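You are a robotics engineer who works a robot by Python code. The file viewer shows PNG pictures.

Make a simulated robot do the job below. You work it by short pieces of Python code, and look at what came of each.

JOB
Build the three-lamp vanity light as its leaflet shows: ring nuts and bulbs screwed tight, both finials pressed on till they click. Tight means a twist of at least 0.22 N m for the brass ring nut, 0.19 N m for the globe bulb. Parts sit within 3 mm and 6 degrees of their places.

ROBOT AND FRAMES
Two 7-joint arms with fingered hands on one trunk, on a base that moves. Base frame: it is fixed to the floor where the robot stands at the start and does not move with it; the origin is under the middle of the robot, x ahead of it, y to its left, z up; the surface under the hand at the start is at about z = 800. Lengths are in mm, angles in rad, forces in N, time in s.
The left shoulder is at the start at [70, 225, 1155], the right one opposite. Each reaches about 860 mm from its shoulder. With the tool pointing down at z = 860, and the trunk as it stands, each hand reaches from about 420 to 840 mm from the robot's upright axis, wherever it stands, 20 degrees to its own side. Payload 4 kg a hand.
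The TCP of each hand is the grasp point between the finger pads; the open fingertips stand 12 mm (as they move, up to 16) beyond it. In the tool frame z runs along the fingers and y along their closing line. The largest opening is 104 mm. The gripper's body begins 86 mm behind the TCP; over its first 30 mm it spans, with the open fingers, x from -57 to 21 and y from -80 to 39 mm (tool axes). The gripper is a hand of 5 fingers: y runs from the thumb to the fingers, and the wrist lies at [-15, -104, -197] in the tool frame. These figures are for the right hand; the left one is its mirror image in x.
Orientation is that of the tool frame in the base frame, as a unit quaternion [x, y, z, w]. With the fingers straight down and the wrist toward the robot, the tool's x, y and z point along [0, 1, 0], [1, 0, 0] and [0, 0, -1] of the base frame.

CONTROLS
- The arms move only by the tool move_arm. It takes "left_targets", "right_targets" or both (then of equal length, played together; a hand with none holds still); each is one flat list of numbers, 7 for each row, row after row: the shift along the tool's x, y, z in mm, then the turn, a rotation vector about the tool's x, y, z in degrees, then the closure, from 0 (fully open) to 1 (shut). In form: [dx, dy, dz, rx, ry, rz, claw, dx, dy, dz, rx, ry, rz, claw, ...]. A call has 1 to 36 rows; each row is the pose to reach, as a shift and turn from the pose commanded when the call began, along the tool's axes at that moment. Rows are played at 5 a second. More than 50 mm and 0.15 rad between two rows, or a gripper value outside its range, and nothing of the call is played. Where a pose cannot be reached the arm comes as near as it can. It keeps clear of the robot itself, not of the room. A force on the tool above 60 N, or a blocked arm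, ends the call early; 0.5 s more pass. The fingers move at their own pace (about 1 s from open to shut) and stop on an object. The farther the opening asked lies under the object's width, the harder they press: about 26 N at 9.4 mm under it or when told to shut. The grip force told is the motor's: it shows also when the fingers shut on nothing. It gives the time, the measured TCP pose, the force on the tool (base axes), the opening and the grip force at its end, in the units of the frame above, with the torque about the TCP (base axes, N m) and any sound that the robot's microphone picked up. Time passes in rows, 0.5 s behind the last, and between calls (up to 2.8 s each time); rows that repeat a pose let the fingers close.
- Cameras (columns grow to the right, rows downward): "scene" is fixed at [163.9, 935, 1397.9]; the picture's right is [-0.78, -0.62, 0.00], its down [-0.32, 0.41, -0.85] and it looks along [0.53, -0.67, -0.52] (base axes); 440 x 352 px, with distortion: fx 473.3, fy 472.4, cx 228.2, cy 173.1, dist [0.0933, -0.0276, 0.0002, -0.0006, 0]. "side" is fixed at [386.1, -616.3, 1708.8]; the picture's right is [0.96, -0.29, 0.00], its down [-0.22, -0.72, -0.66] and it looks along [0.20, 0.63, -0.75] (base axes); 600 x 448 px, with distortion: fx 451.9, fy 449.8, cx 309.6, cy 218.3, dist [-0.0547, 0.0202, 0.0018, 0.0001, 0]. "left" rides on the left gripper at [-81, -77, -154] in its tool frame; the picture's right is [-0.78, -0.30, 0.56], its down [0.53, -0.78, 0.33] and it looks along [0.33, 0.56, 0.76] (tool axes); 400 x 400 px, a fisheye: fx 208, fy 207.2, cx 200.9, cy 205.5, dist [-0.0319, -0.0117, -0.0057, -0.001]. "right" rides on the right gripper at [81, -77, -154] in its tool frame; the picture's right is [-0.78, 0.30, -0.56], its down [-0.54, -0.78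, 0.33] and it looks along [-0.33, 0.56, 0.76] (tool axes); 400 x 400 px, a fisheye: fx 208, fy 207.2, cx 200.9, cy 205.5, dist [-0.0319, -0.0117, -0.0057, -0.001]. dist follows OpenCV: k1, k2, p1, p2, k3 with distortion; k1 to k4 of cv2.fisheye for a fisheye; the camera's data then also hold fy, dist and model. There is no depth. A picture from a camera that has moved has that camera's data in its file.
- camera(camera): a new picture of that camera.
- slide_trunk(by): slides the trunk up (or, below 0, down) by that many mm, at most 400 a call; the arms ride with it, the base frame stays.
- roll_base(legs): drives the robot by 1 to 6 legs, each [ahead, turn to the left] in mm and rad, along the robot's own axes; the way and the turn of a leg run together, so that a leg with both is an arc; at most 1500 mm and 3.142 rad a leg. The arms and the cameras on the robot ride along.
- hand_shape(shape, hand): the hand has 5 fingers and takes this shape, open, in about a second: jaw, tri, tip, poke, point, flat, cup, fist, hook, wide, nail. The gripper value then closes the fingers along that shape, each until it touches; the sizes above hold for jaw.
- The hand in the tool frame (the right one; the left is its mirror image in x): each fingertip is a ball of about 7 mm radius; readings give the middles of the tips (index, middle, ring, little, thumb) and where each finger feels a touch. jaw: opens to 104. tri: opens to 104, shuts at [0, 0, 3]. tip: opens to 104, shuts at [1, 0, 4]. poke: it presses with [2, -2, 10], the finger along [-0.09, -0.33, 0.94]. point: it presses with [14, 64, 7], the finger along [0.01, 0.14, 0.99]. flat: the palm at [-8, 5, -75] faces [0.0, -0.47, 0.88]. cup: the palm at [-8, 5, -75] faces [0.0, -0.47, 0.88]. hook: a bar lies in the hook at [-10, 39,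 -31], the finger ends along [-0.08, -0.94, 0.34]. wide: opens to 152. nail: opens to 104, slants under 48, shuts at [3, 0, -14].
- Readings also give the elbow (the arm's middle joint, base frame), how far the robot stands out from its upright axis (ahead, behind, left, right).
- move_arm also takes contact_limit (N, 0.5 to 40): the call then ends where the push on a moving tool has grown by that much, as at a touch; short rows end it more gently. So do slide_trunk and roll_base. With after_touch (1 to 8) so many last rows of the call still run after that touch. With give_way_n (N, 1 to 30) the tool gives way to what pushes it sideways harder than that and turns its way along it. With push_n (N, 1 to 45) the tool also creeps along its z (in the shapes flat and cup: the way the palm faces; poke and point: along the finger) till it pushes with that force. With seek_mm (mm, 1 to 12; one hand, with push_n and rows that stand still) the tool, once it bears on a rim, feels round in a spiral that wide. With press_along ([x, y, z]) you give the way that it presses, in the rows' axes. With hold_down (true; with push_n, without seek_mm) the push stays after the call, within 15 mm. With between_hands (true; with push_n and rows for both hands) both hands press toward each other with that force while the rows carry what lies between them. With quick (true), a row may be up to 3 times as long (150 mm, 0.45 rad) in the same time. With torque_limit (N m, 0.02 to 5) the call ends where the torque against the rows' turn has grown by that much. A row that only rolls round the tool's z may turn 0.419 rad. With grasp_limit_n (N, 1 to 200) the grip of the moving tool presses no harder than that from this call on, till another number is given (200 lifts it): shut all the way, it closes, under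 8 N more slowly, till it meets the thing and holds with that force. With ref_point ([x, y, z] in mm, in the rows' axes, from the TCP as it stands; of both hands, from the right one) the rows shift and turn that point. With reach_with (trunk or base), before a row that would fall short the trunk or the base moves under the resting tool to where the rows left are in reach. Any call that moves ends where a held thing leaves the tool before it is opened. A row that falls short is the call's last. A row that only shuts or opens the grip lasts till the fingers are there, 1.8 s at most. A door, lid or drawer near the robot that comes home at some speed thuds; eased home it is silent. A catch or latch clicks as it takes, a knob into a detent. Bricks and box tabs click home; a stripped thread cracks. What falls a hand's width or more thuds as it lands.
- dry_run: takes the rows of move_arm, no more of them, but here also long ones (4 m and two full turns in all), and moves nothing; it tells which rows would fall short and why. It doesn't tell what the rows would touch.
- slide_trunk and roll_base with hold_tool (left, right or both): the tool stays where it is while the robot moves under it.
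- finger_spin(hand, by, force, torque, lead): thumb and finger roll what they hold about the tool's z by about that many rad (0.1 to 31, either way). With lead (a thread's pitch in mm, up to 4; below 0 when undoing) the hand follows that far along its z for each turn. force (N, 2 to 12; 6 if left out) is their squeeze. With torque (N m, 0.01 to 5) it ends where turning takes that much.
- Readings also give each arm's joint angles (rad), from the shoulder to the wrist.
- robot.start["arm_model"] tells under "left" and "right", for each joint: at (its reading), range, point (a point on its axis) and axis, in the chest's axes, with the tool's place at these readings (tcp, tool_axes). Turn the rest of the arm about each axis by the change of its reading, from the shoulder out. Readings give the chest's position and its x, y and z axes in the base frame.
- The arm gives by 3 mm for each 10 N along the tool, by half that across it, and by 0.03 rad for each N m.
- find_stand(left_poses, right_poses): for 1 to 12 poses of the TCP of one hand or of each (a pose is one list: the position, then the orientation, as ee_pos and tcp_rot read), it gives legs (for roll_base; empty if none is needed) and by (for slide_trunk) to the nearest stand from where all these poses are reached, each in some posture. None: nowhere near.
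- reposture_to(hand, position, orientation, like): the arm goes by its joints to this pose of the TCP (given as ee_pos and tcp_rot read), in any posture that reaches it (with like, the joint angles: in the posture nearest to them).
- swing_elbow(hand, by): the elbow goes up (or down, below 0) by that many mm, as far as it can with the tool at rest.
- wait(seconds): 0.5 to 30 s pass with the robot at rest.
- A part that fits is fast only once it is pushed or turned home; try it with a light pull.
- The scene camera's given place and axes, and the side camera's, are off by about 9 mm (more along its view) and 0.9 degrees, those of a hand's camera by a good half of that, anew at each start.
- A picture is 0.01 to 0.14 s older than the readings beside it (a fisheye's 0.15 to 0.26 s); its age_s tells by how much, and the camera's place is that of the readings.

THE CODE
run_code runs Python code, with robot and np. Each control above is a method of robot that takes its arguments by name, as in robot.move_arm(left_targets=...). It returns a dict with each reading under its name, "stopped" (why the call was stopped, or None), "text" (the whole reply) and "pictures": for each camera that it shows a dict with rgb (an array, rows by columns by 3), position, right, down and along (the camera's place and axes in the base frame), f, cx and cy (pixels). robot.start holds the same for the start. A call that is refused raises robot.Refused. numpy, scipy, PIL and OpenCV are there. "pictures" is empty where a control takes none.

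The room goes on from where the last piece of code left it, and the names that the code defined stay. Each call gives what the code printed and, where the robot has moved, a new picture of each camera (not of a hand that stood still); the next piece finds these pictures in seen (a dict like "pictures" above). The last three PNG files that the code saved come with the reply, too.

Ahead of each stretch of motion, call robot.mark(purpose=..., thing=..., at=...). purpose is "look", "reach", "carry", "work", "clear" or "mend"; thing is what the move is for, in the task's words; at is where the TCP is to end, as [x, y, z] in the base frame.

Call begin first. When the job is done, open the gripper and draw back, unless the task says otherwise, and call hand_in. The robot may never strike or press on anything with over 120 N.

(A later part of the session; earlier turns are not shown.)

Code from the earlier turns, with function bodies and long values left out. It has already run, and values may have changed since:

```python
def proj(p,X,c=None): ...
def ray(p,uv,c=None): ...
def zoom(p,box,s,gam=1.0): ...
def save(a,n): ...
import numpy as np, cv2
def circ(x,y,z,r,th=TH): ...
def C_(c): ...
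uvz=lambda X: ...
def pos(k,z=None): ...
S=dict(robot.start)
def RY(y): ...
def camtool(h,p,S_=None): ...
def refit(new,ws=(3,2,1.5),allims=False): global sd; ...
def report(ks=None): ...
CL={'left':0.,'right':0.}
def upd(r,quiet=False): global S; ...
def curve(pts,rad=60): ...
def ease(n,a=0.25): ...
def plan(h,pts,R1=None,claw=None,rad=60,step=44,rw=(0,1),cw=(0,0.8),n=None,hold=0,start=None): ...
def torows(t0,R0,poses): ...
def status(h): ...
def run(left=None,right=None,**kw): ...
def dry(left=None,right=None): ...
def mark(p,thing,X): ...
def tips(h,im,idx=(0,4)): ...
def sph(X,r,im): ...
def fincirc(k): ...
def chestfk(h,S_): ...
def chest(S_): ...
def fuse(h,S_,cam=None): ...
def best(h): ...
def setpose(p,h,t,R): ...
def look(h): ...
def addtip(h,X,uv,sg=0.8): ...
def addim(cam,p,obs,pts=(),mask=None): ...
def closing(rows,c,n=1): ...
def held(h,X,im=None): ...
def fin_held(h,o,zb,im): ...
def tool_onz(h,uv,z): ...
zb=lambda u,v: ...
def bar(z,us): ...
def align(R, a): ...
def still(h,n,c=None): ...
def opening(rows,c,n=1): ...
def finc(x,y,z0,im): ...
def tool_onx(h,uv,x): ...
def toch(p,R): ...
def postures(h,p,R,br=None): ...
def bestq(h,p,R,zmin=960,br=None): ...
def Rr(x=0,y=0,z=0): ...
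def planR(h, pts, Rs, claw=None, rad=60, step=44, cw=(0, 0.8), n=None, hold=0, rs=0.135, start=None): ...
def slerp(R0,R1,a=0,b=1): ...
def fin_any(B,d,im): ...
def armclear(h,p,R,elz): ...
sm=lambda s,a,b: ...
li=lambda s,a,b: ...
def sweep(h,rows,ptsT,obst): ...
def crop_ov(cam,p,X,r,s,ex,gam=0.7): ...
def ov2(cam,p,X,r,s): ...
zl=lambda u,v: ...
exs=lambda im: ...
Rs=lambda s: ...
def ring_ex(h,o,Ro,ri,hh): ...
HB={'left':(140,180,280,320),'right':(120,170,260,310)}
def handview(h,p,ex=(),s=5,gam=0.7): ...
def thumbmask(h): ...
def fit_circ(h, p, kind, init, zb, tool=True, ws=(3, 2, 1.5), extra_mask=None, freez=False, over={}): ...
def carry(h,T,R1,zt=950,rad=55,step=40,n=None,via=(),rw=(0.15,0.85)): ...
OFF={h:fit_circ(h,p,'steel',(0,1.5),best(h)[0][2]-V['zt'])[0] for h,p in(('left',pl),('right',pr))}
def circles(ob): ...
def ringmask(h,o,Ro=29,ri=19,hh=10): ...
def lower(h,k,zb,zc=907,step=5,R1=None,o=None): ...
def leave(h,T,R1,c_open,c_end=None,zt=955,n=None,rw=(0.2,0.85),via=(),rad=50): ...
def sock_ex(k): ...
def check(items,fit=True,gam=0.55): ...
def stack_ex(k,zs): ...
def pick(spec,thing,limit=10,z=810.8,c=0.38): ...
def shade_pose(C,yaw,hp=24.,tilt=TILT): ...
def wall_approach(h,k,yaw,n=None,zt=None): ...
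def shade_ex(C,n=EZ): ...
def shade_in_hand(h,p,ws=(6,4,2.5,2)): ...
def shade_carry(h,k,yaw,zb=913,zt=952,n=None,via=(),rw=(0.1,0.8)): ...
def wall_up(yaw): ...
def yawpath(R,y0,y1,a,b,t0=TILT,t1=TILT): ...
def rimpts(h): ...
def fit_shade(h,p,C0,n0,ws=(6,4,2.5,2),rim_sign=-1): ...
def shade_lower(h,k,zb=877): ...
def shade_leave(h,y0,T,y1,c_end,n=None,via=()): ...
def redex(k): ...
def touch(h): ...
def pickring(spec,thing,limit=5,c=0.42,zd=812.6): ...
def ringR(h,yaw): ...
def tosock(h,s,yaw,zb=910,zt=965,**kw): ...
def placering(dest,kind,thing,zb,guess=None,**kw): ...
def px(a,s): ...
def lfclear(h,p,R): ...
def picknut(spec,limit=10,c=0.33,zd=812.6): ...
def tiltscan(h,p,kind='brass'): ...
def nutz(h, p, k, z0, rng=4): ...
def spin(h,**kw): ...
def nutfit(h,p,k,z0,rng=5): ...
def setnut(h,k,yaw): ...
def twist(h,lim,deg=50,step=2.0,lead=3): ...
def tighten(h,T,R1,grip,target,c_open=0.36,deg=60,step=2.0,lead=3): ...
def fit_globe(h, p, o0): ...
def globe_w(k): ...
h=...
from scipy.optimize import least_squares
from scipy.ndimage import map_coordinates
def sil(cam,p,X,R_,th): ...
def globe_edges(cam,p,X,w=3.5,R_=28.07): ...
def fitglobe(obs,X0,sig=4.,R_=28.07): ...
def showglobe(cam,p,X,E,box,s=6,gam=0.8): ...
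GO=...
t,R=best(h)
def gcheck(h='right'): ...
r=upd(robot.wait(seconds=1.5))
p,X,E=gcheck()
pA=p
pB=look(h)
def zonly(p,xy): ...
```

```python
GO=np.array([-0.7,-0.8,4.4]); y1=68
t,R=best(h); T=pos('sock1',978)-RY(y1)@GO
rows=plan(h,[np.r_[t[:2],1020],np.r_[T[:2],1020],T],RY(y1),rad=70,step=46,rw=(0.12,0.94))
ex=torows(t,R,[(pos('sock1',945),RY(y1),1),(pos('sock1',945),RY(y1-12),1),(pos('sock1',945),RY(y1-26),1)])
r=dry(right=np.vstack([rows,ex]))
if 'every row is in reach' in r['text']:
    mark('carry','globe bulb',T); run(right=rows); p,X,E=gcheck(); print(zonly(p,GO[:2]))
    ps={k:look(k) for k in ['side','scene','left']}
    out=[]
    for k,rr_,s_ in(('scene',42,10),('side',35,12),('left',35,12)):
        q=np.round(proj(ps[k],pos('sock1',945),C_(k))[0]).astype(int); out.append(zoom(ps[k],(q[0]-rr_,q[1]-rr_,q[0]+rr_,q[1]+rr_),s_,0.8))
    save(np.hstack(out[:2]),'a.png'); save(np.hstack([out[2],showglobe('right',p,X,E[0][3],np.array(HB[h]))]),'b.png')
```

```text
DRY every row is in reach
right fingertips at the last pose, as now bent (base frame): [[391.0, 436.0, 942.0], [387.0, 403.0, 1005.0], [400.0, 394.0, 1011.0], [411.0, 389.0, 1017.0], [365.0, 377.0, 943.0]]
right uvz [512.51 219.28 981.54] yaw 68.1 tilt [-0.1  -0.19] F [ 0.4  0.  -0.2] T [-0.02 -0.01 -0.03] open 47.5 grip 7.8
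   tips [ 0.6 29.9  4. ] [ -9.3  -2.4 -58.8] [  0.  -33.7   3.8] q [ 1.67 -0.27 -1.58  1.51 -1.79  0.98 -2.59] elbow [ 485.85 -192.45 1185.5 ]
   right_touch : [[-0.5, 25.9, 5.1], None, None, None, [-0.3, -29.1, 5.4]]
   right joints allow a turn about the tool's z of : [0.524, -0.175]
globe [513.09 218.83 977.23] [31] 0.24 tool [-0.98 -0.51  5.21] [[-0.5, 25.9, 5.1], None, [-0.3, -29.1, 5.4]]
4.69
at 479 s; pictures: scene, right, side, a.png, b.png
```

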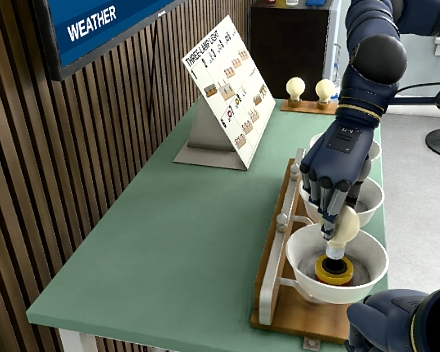

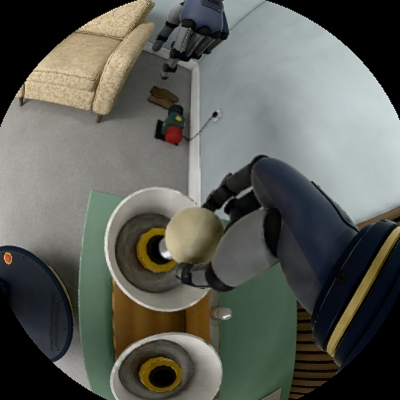

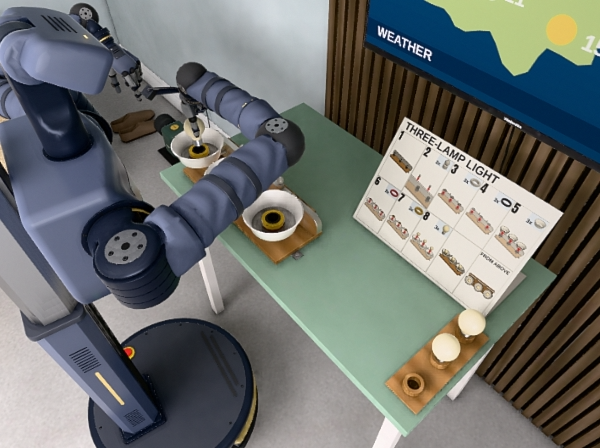

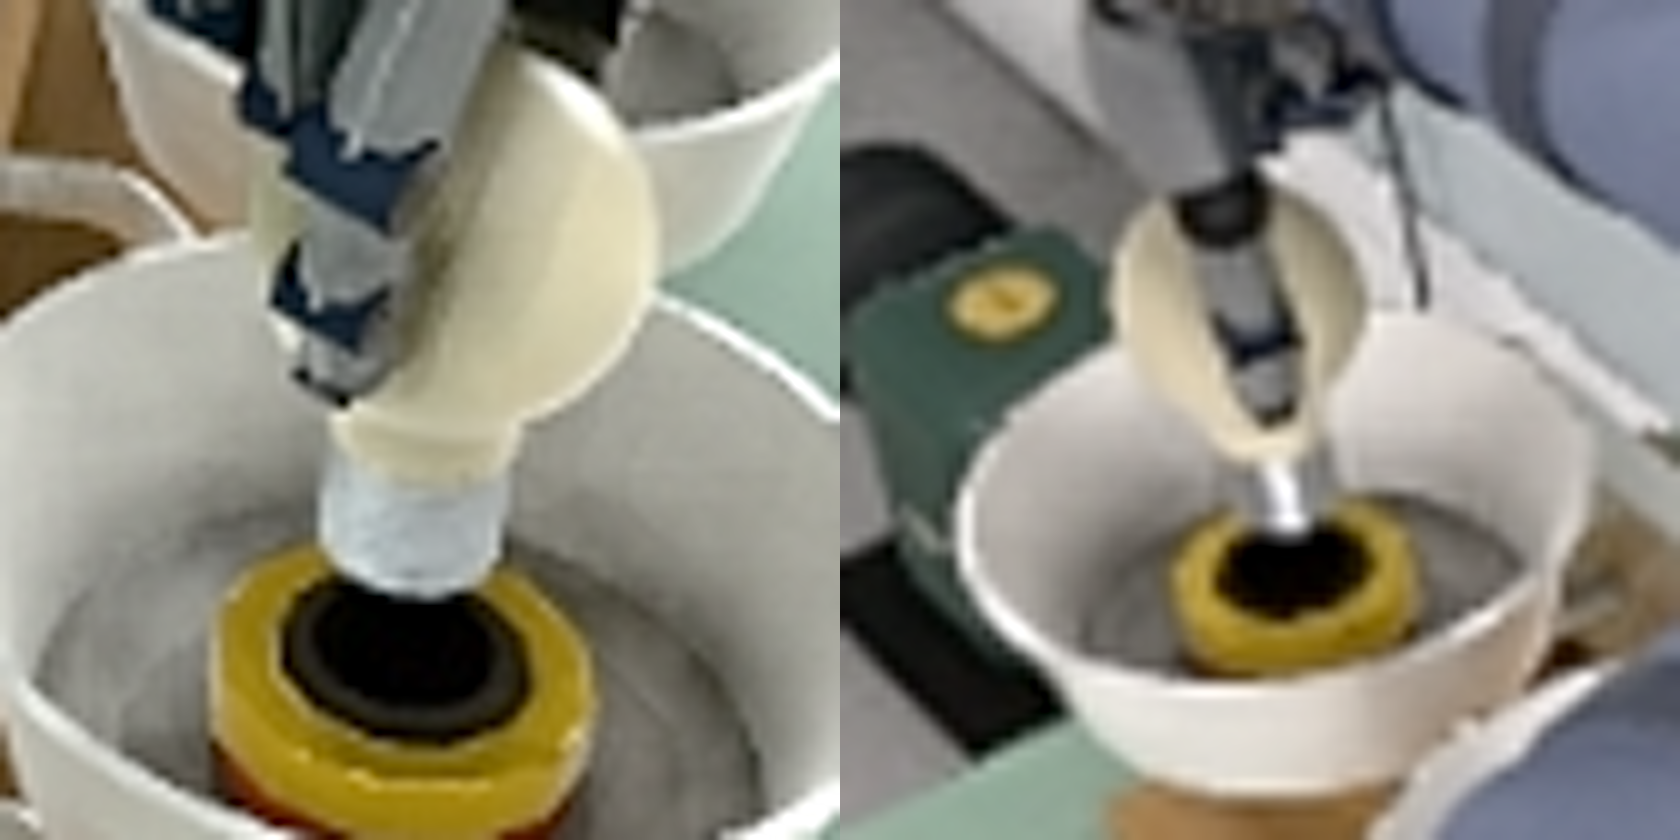

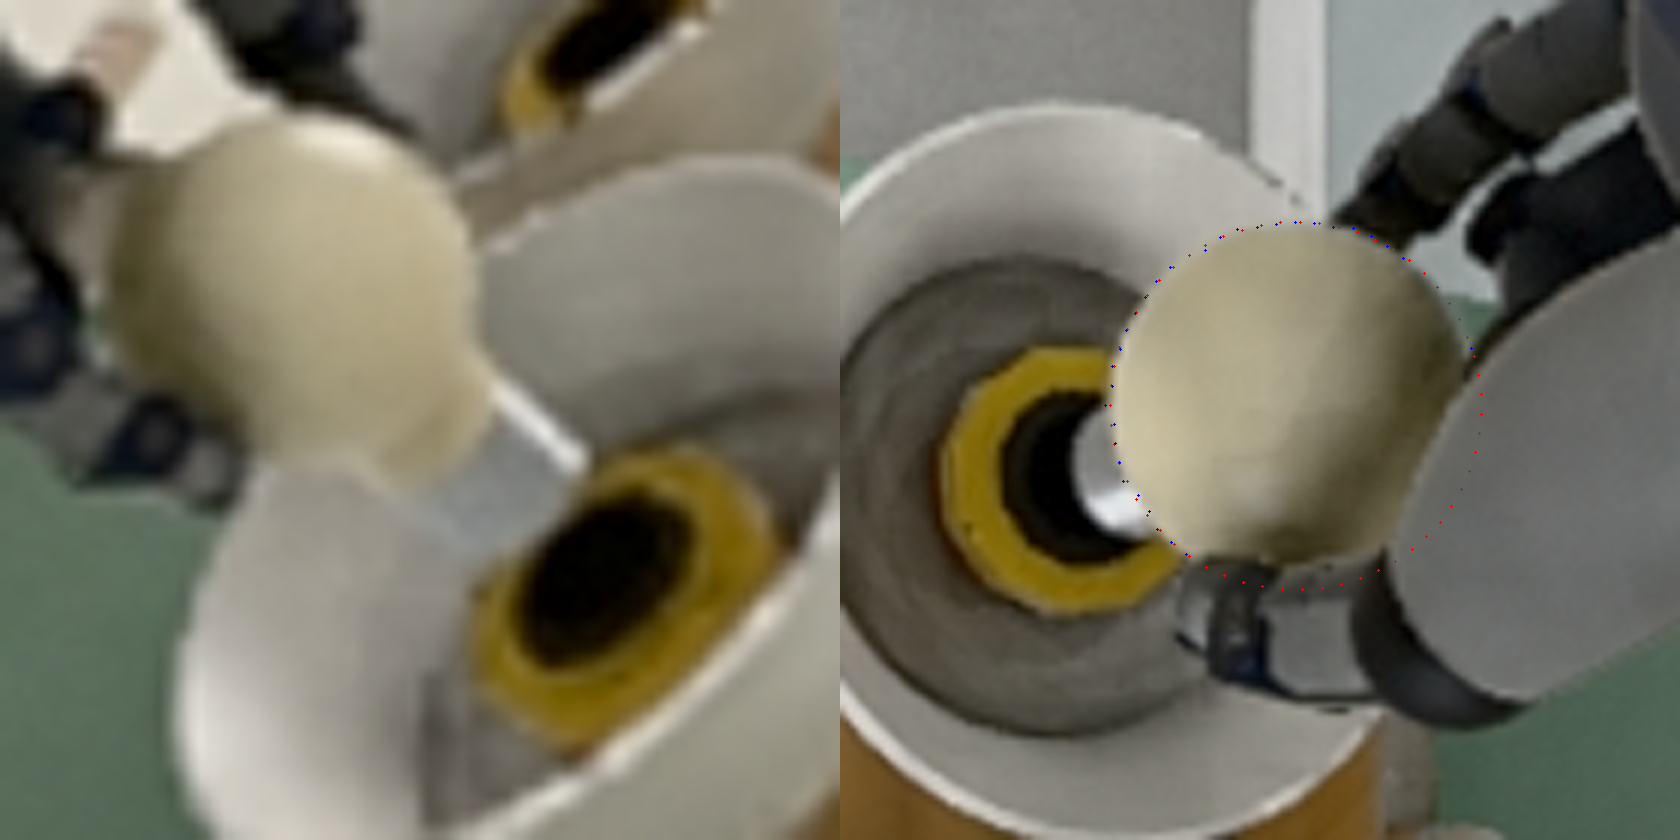

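```python
def base_pts(cam,p,G,B,rb=13.2):
    # outline of the screw base: near half of the bottom edge and both flanks
    o=ray(p,np.array([[200.,200.]]),C_(cam))[0]; a=(G-B)/np.linalg.norm(G-B); d=o-B; d=d-a*(d@a); d/=np.linalg.norm(d); s=np.cross(a,d)
    th=np.linspace(-1.35,1.35,11); P1=B+rb*(np.cos(th)[:,None]*d+np.sin(th)[:,None]*s)
    hs=np.array([4,8,12.])[:,None]; P3=np.vstack([P1,B+rb*s+hs*a,B-rb*s+hs*a]); q=proj(p,P3,C_(cam))
    T3=np.vstack([-np.sin(th)[:,None]*d+np.cos(th)[:,None]*s]+[a]*6); tq=proj(p,P3+T3,C_(cam))-q; n=np.c_[tq[:,1],-tq[:,0]]; n/=np.linalg.norm(n,axis=1)[:,None]
    cq=proj(p,B+8*a,C_(cam))[0]; n*=np.sign(((q-cq)*n).sum(1))[:,None]
    v=P3-o; v/=np.linalg.norm(v,axis=1)[:,None]; vis=np.linalg.norm(np.cross(v,G-o),axis=1)>30
    return q,n,vis
def edges_at(p,q,n,w):
    s=np.arange(-w-1,w+1.01,0.25); pts=q[:,None]+s[None,:,None]*n[:,None]; img=p['rgb'].astype(float)
    pr=np.stack([map_coordinates(img[...,k],[pts[...,1],pts[...,0]],order=3,mode='nearest') for k in range(3)],-1)
    g=np.linalg.norm(pr[:,4:]-pr[:,:-4],axis=2); sm=s[2:-2]; g[:,np.abs(sm)>w]=0; i=g.argmax(1)
    return q+sm[i][:,None]*n,(g[np.arange(len(q)),i]>18)&(np.abs(sm[i])<w-0.1)
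def fitbase(obs,G,B0,rb=13.2,freer=False,sigz=4.):
    x=np.r_[B0,rb]
    for w in(2.5,1.8,1.3):
        D=[]
        for cam,p in obs:
            q,n,vis=base_pts(cam,p,G,x[:3],x[3]); e,ok=edges_at(p,q,n,w); D.append((cam,p,e,n,ok&vis))
        f=lambda y:np.r_[np.concatenate([(((base_pts(cam,p,G,y[:3],y[3])[0]-e)*n).sum(1)/0.35)[ok] for cam,p,e,n,ok in D]),(y[:3]-B0)/[4,4,sigz],(y[3]-rb)/(1 if freer else 0.01)]
        r=least_squares(f,x,loss='cauchy'); x=r.x
    return x,[int(d[4].sum()) for d in D],round(float(np.median(np.abs(r.fun[:-4]))*0.35),2),D
def showbase(D,G,x,rr_=24,s_=16):
    out=[]
    for cam,p,e,n,ok in D:
        k=2 if cam=='right' else 1; q0=np.round(proj(p,x[:3],C_(cam))[0]).astype(int); box=np.r_[q0-rr_*k,q0+rr_*k]; s=s_//k; a=zoom(p,box,s,0.8).copy()
        q,_,vis=base_pts(cam,p,G,x[:3],x[3])
        for pts,col in((q[vis],(255,0,0)),(e[ok],(0,200,255)),(proj(p,circ(*SK[:2],904.3,15.1),C_(cam)),(0,255,0))):
            for y in pts: cv2.circle(a,tuple(int(round(v)) for v in (y-box[:2]+0.5)*s-0.5),2,col,-1)
        out.append(a)
    return np.hstack(out)
t,R=best(h); G=t+R@[-0.7,-0.8,4.7]; SK=pos('sock1')
G2,n,e,_=fitglobe([('right',p),('scene',ps['scene']),('side',ps['side'])],G); print('globe',uvz(G),uvz(G2),n,e)
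x,n,e,D=fitbase([('scene',ps['scene']),('side',ps['side']),('right',p)],G2,G2-[0,0,58],freer=True); print('base',uvz(x[:3]),x[3],n,e,'socket',uvz(SK))
save(showbase(D,G2,x,20,14),'a.png')
```

```text
globe [512.73 218.67 977.75] [512.18 218.42 978.59] [30, 30, 43] 0.25
base [512.39 218.25 922.71] 13.047820127085751 [17, 13, 9] 0.18 socket [511.72 219.67 906.34]
at 479 s; pictures: a.png
```

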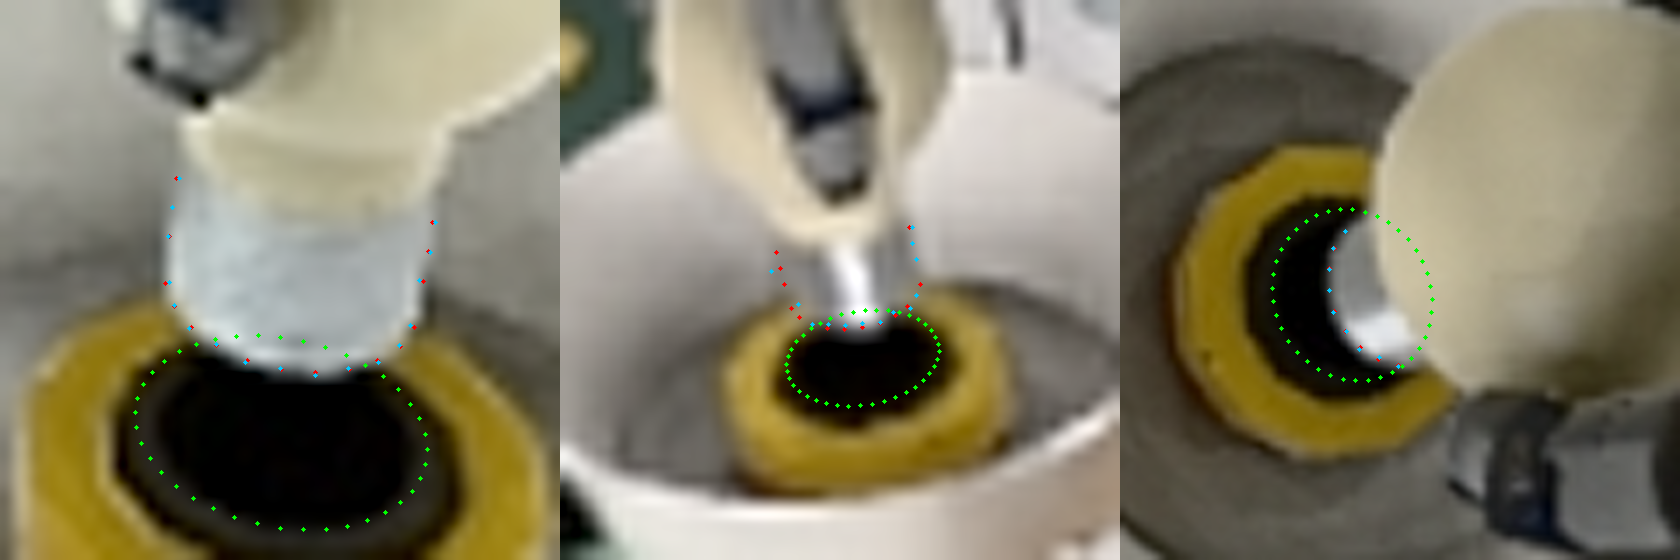

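```python
OFF[h]=R.T@(x[:3]-t); GO=R.T@((G+G2)/2-t); print(OFF[h],GO)
mark('carry','globe bulb',pos('sock1',952))
r=run(right=lower(h,'sock1',884,zc=909,step=3.5),contact_limit=3)
t,R=best(h); print('base',uvz(t+R@OFF[h])); p,X,E=gcheck()
ps={k:look(k) for k in ['side','scene','left']}
def sockviews(k,z=935,cams=(('scene',42,10),('side',35,12))):
    out=[]
    for c,rr_,s_ in cams:
        q=np.round(proj(ps[c],pos(k,z),C_(c))[0]).astype(int); out.append(zoom(ps[c],(q[0]-rr_,q[1]-rr_,q[0]+rr_,q[1]+rr_),s_,0.8))
    return np.hstack(out)
G2,n,e,_=fitglobe([('right',p),('scene',ps['scene']),('side',ps['side'])],t+R@GO); print('globe',uvz(G2),n,e)
save(sockviews('sock1'),'a.png')
```

```text
[-0.56 -1.16 59.74] [-0.49 -1.02  4.28]
STOPPED: stopped in row 8 (right hand): the force on the tool changed by as much as was asked; the commanded pose now lies on the row's line, as far along as the tool got
right uvz [512.86 220.51 955.84] yaw 68.0 tilt [-0.17  0.32] F [0.2 0.3 0.2] T [ 0.02 -0.01 -0.03] open 48.5 grip 8.3
   tips [ 0.3 28.7  4.3] [ -9.3  -2.4 -58.8] [  0.  -33.7   3.8] q [ 1.62 -0.27 -1.62  1.51 -1.85  0.93 -2.57] elbow [ 489.96 -192.32 1170.1 ]
   right_touch : [[-0.7, 25.0, 4.8], None, None, None, [0.7, -28.0, 3.6]]
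   right joints allow a turn about the tool's z of : [0.524, -0.175]
   stopped in row 8 (right hand) : the force on the tool changed by as much as was asked; the commanded pose now lies on the row's line, as far along as the tool got
base [512.77 219.56 896.1 ]
globe [512.15 219.06 952.35] [30] 0.12 tool [-0.45 -1.78  4.11] [[-0.7, 25.0, 4.8], None, [0.7, -28.0, 3.6]]
globe [511.53 219.79 951.92] [36, 29, 40] 0.26
at 481 s; pictures: scene, right, side, a.png
```

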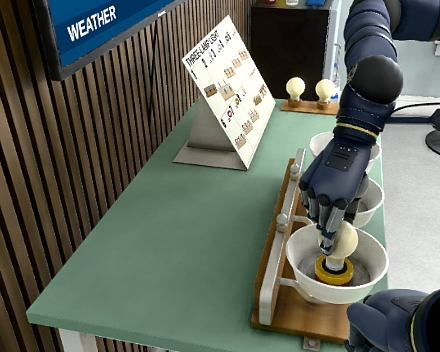

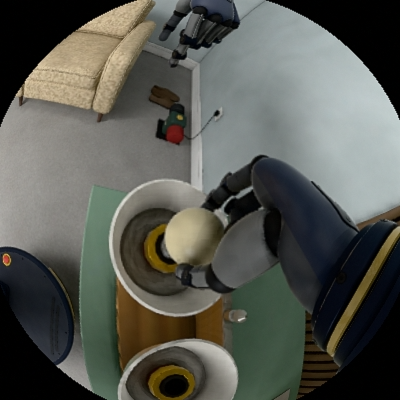

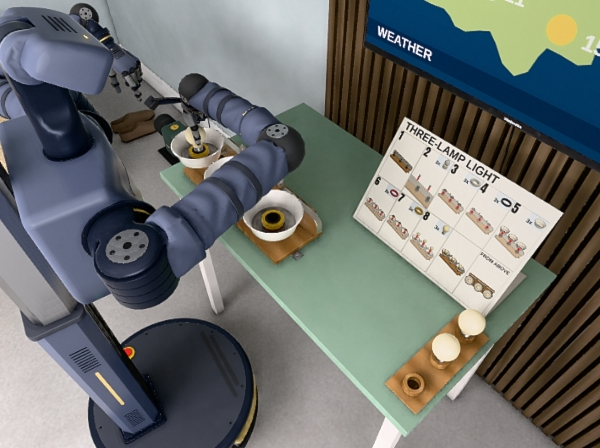

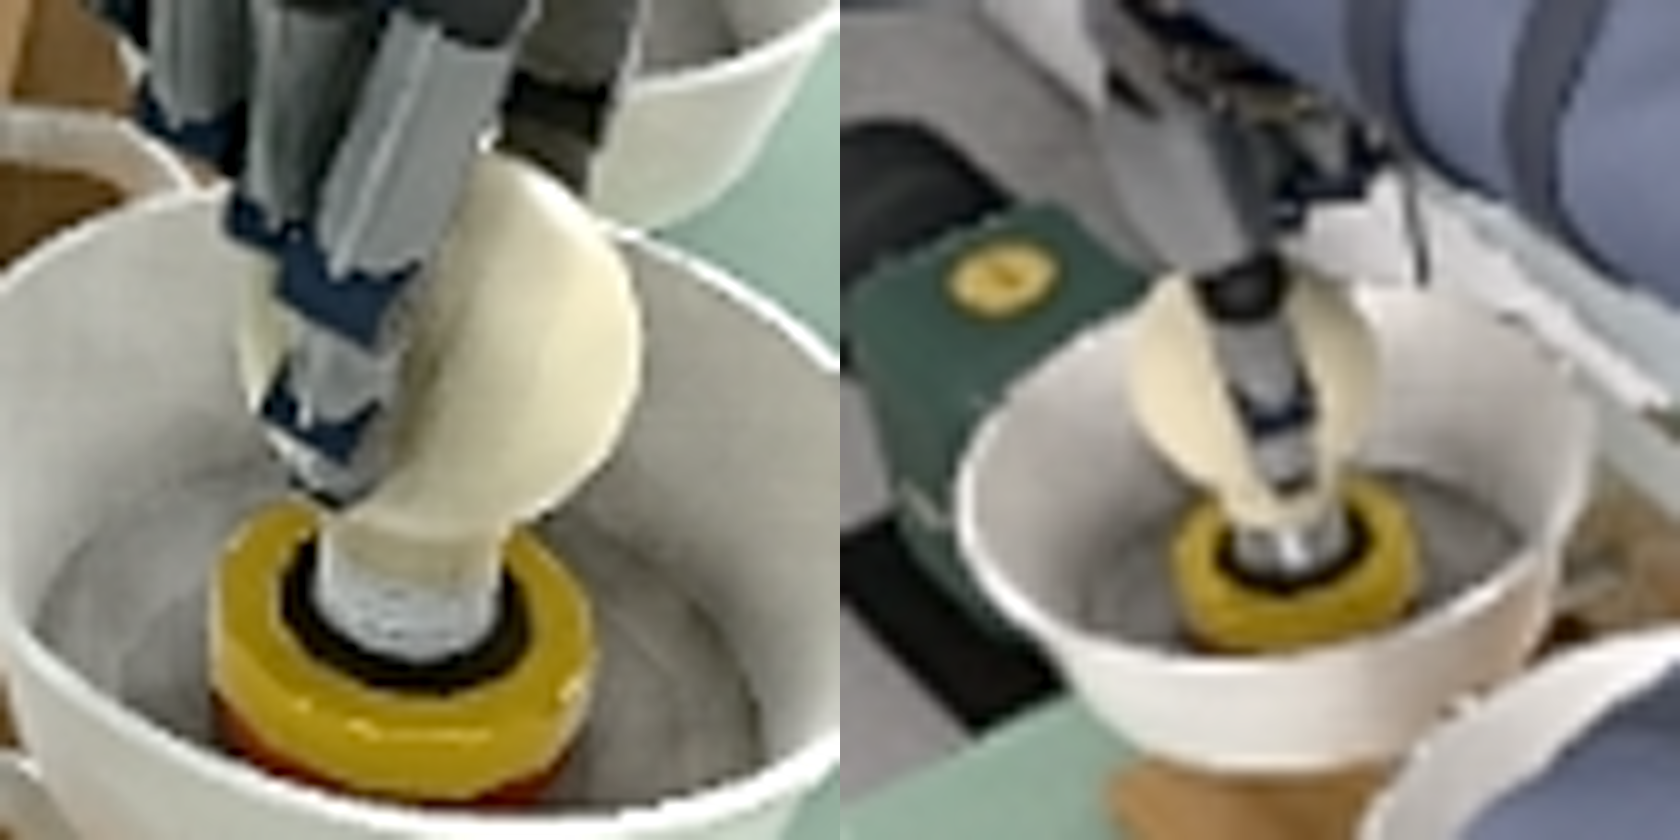

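```python
def globe3(k,z):
    global ps
    ps={c:look(c) for c in ['side','scene','right']}; G,n,e,_=fitglobe([(c,ps[c]) for c in ps],pos(k,z)); t,R=best('right'); print('globe',uvz(G),'socket',uvz(pos(k))[:2],n,e,'tool',R.T@(G-t)); return G
mark('work','globe bulb',pos('sock1',948))
r=spin(h,by=6.3,force=6,torque=0.11,lead=3.3); G=globe3('sock1',949); save(sockviews('sock1'),'a.png')
```

```text
clock 505.4
right uvz [511.55 221.75 952.19] yaw 68.1 tilt [-0.18  0.34] F [ 1.  -0.2  0.4] T [ 0.03  0.04 -0.02] open 70.7 grip 0.0
   tips [10.  31.7  4.2] [ -8.5  -2.5 -50.8] [-11.1 -35.7   3.2] q [ 1.62 -0.27 -1.63  1.51 -1.85  0.93 -2.57] elbow [ 489.68 -191.97 1166.6 ]
   fingers rolled : 6.318
   strokes : 12
globe [511.21 220.33 947.49] socket [511.72 219.67] [41, 33, 42] 0.21 tool [-0.81 -1.87  5.25]
at 505 s; pictures: scene, right, side, a.png
```

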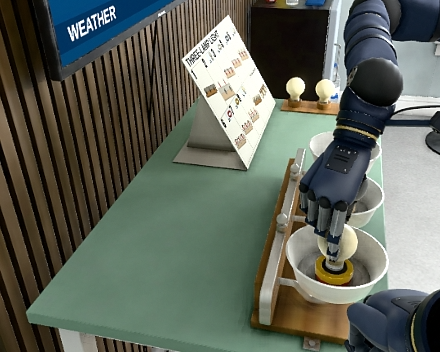

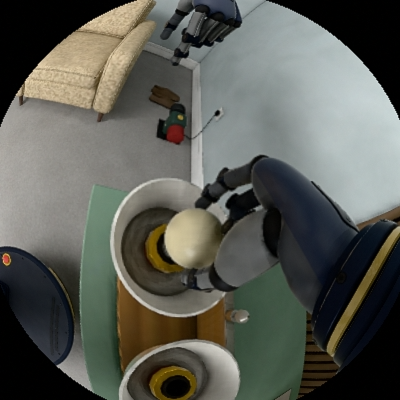

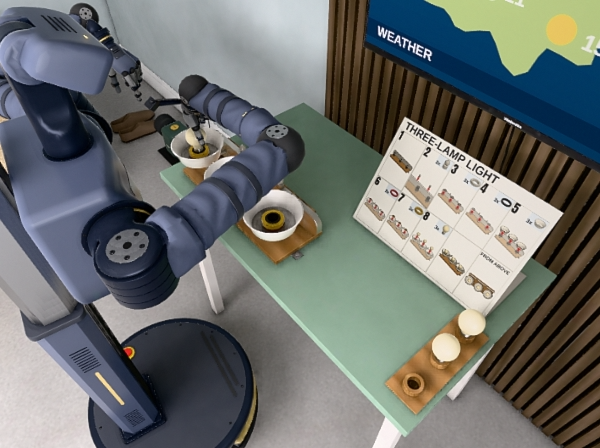

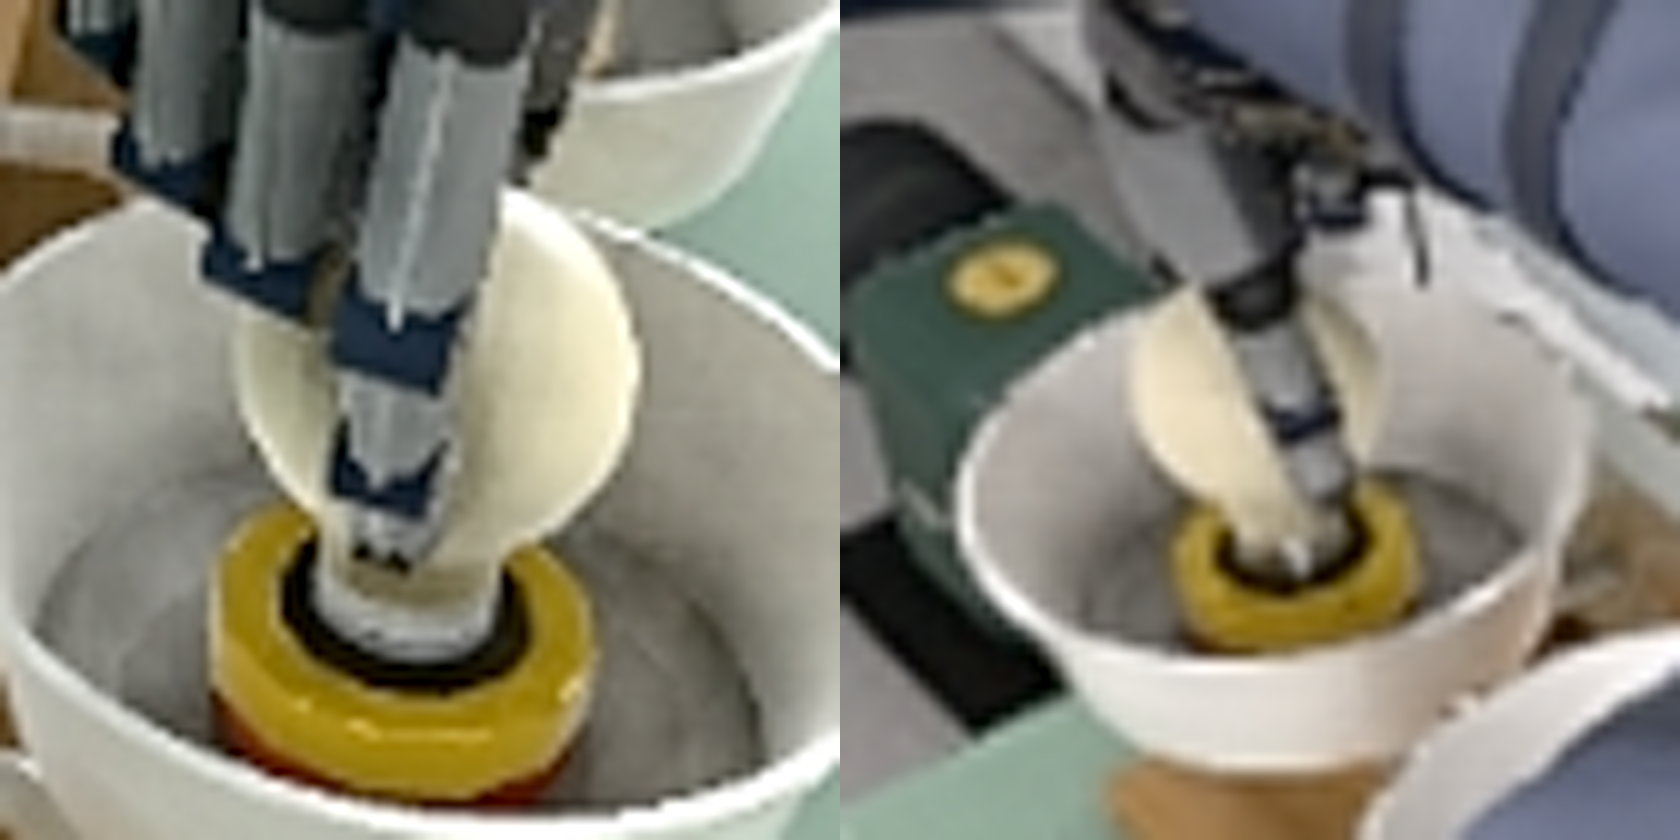

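```python
mark('work','globe bulb',pos('sock1',945))
r=spin(h,by=15,force=6,torque=0.11,lead=3.8); t,R=best(h); G=globe3('sock1',t[2]-4.5); save(sockviews('sock1'),'a.png')
```

```text
STOPPED: the twist at the wrist rose to the torque asked for
clock 534.1
right uvz [511.36 221.21 947.43] yaw 68.1 tilt [-0.2   0.31] F [ 0.5  0.8 -0.1] T [-0.01  0.02 -0.01] open 57.2 grip 0.0
   tips [-2.  34.8  4.2] [ -9.2  -3.2 -51.2] [  1.9 -39.3   2.6] q [ 1.61 -0.27 -1.64  1.52 -1.86  0.92 -2.56] elbow [ 489.47 -193.41 1165.5 ]
   right_mean force : [-0.03, 0.06, 0.28]
   fingers rolled : 7.732
   strokes : 13
globe [511.4  220.37 941.59] socket [511.72 219.67] [40, 31, 42] 0.2 tool [-0.83 -1.2   6.48]
at 534 s; pictures: scene, right, side, a.png
```

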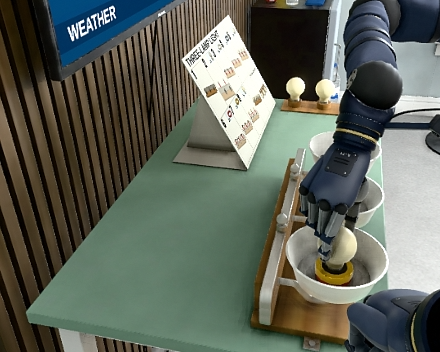

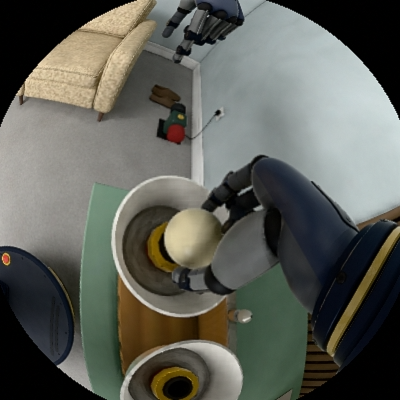

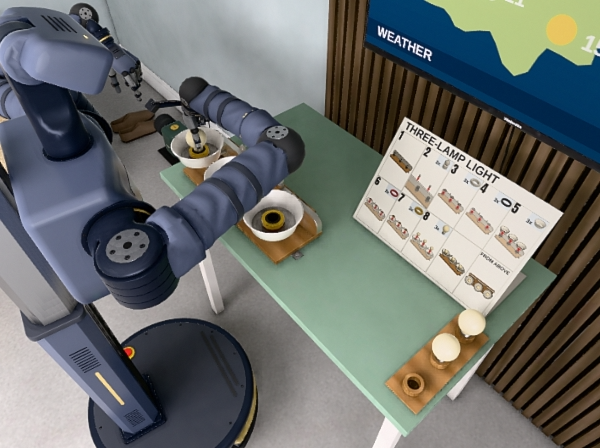

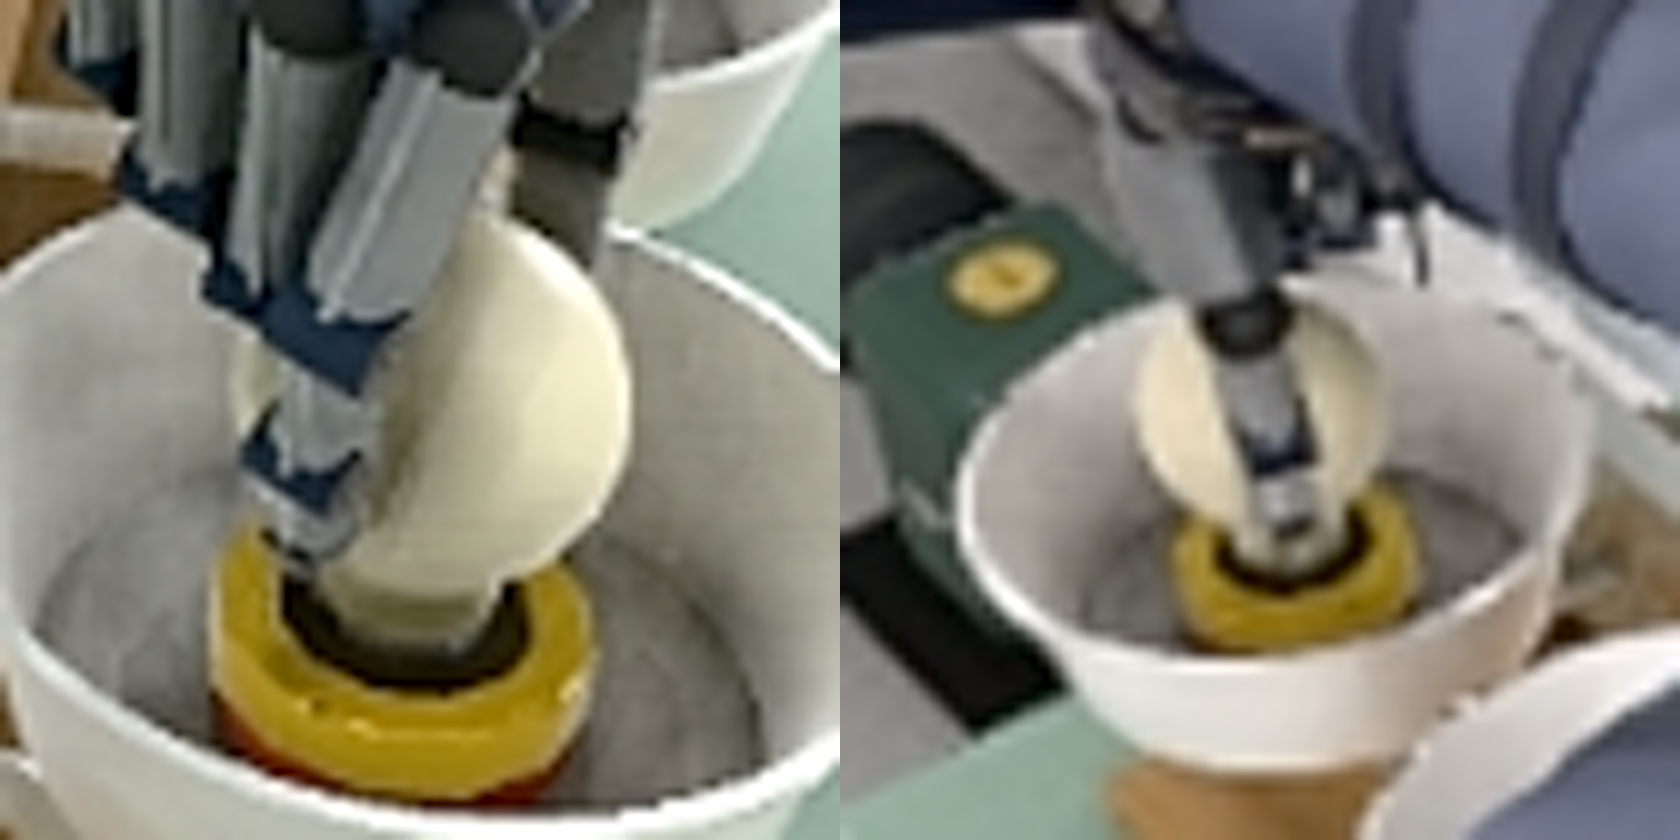

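```python
Tt=np.r_[(G[:2]+pos('sock1')[:2])/2,G[2]]-RY(68)@[0,-0.8,4.0]; mark('work','globe bulb',Tt)
r=tighten(h,Tt,RY(68),15,0.27,c_open=0.42,deg=25.5,step=1.5,lead=4)
r=upd(robot.wait(seconds=0.5)); print(r['right_wrist_torque'],r['right_mean force']); G=globe3('sock1',941.5)
```

```text
right uvz [512.   220.23 946.39] yaw 68.1 tilt [-0.2  -0.26] F [-0.1  0.8  0.4] T [-0.01  0.    0.01] open 46.9 grip 14.6
   tips [ 0.1 29.4  3.9] [ -9.2  -2.5 -54.1] [ -0.2 -32.1   2.9] q [ 1.61 -0.27 -1.64  1.51 -1.86  0.93 -2.56] elbow [ 489.58 -191.93 1168.9 ]
   left_mean force : [0.06, -0.09, 0.09]
   right_mean force : [0.16, 0.25, 1.21]
   right_touch : [[0.1, 26.0, 5.2], None, None, None, [-0.7, -27.5, 4.4]]
   right joints allow a turn about the tool's z of : [0.524, -0.175]
[[0.1, 26.0, 5.2], None, [-0.7, -27.5, 4.4]]
STOPPED: stopped in row 7 (right hand): the torque grew by the amount asked; the commanded pose is now the measured one
right uvz [512.23 220.49 947.04] yaw 60.1 tilt [-0.21 -0.01] F [1.1 0.1 0.9] T [-0.04  0.01  0.22] open 46.4 grip 15.1
   tips [ 1.6 29.8  3.8] [ -8.4  -1.5 -59.2] [ -0.4 -33.2   2.5] q [ 1.58 -0.28 -1.61  1.54 -1.99  1.03 -2.38] elbow [ 487.44 -186.92 1156.7 ]
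   right_touch : [[0.9, 25.5, 5.0], None, None, None, [-1.2, -27.7, 3.5]]
   right joints allow a turn about the tool's z of : [0.349, -0.349]
   stopped in row 7 (right hand) : the torque grew by the amount asked; the commanded pose is now the measured one
[[0.9, 25.5, 5.0], None, [-1.2, -27.7, 3.5]]
[-0.04, 0.04, 0.3] [0.69, -0.28, 1.14]
globe [511.31 219.88 941.25] socket [511.72 219.67] [43, 32, 33] 0.24 tool [-0.42 -0.96  5.84]
at 539 s; pictures: scene, right, side
```

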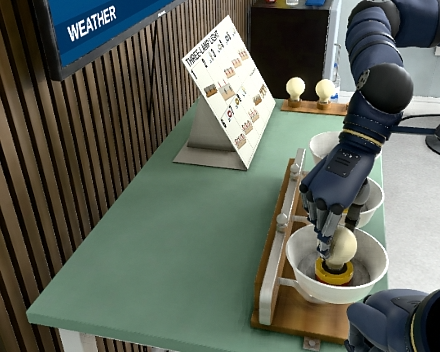

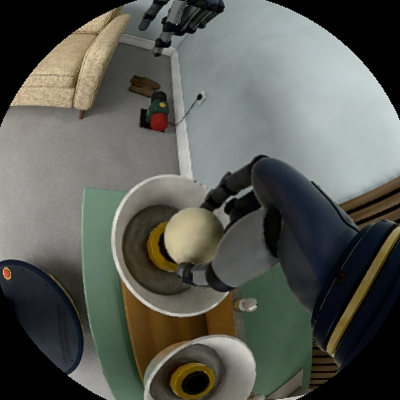

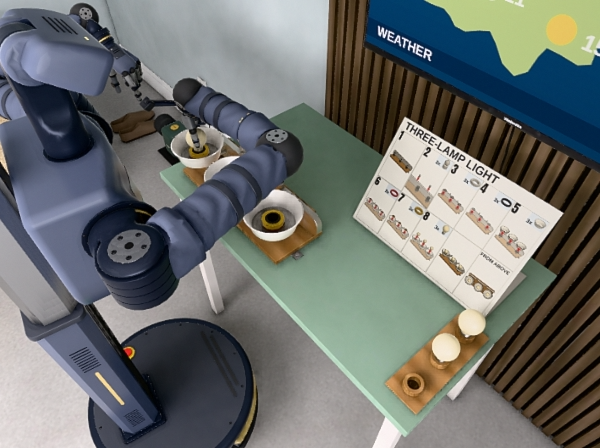

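```python
def tobulb(k,yaw=-45):
    c0=dict(CL); Th=globe_w(k)+[0,0,52]; rows=leave(h,Th,RY(yaw),0.35,0.3,zt=1005,rw=(0.12,0.85),rad=55); r=dry(right=rows)
    if 'every row is in reach' not in r['text']: CL.update(c0); return None
    mark('reach','globe bulb',globe_w(k)+[0,0,3]); run(right=rows,grasp_limit_n=8)
    global ps
    ps={c:look(c) for c in ['side','scene','right']}; G,n,e,_=fitglobe([(c,ps[c]) for c in ps],globe_w(k)); print('globe',uvz(G),'was',uvz(globe_w(k)),n,e)
    return G
def grabbulb(G,yaw=-45):
    global GO
    Tg=G-RY(yaw)@[0,-0.6,2.8]; run(right=closing(plan(h,[Tg+[0,0,25],Tg],RY(yaw),claw=0.36,n=6,hold=1),1.0,2),grasp_limit_n=8)
    p=look(h); t,R=best(h); X,n,e,E=fitglobe([(h,p)],G); GO=R.T@((X+G)/2-t); print(uvz(X),n,e,'tool',R.T@(X-t),R.T@(G-t),touch(h)); return p
G=tobulb('bulb2')
if G is not None:
    save(sockviews('sock1'),'a.png')
    if np.linalg.norm(G-globe_w('bulb2'))<2: p=grabbulb((G+globe_w('bulb2'))/2)
```

```text
DRY every row is in reach
right fingertips at the last pose, as now bent (base frame): [[801.0, -324.0, 911.0], [768.0, -322.0, 974.0], [759.0, -336.0, 981.0], [755.0, -347.0, 985.0], [742.0, -303.0, 912.0]]
right uvz [ 577.88 -602.47  915.54] yaw -45.4 tilt [-0.08  0.15] F [-0.4  0.3 -0.2] T [0.   0.03 0.  ] open 73.5 grip 0.0
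   tips [-0.2 43.6  4.3] [ -8.9  -4.1 -46.2] [ -0.2 -44.4   3.8] q [ 1.57  1.42 -1.7   1.77 -2.19  1.14 -1.97] elbow [ 191.11 -587.53 1150.5 ]
   right joints allow a turn about the tool's z of : [2.618, -0.524]
globe [ 580.63 -600.79  863.27] was [ 580.87 -601.28  864.3 ] [50, 40, 56] 0.25
right uvz [ 581.34 -600.28  866.58] yaw -44.8 tilt [ 0.06 -0.3 ] F [0.  0.5 1.3] T [ 0.04  0.01 -0.01] open 48.6 grip 8.3
   tips [-0.2 29.8  4.4] [ -9.   -3.3 -56.1] [ -0.4 -34.8   3.5] q [ 1.48  1.38 -1.74  1.74 -2.27  1.03 -1.88] elbow [ 200.77 -582.09 1141.3 ]
   left_mean force : [-0.2, 0.1, 0.07]
   right_mean force : [0.03, -0.35, 2.09]
   right_touch : [[-0.1, 26.1, 4.2], None, None, None, [-0.4, -28.4, 4.8]]
   right joints allow a turn about the tool's z of : [2.618, -0.698]
[ 579.89 -599.54  864.23] [26] 0.15 tool [-0.65 -1.37  2.89] [-1.11  0.29  3.34] [[-0.1, 26.1, 4.2], None, [-0.4, -28.4, 4.8]]
at 550 s; pictures: scene, right, side, a.png
```

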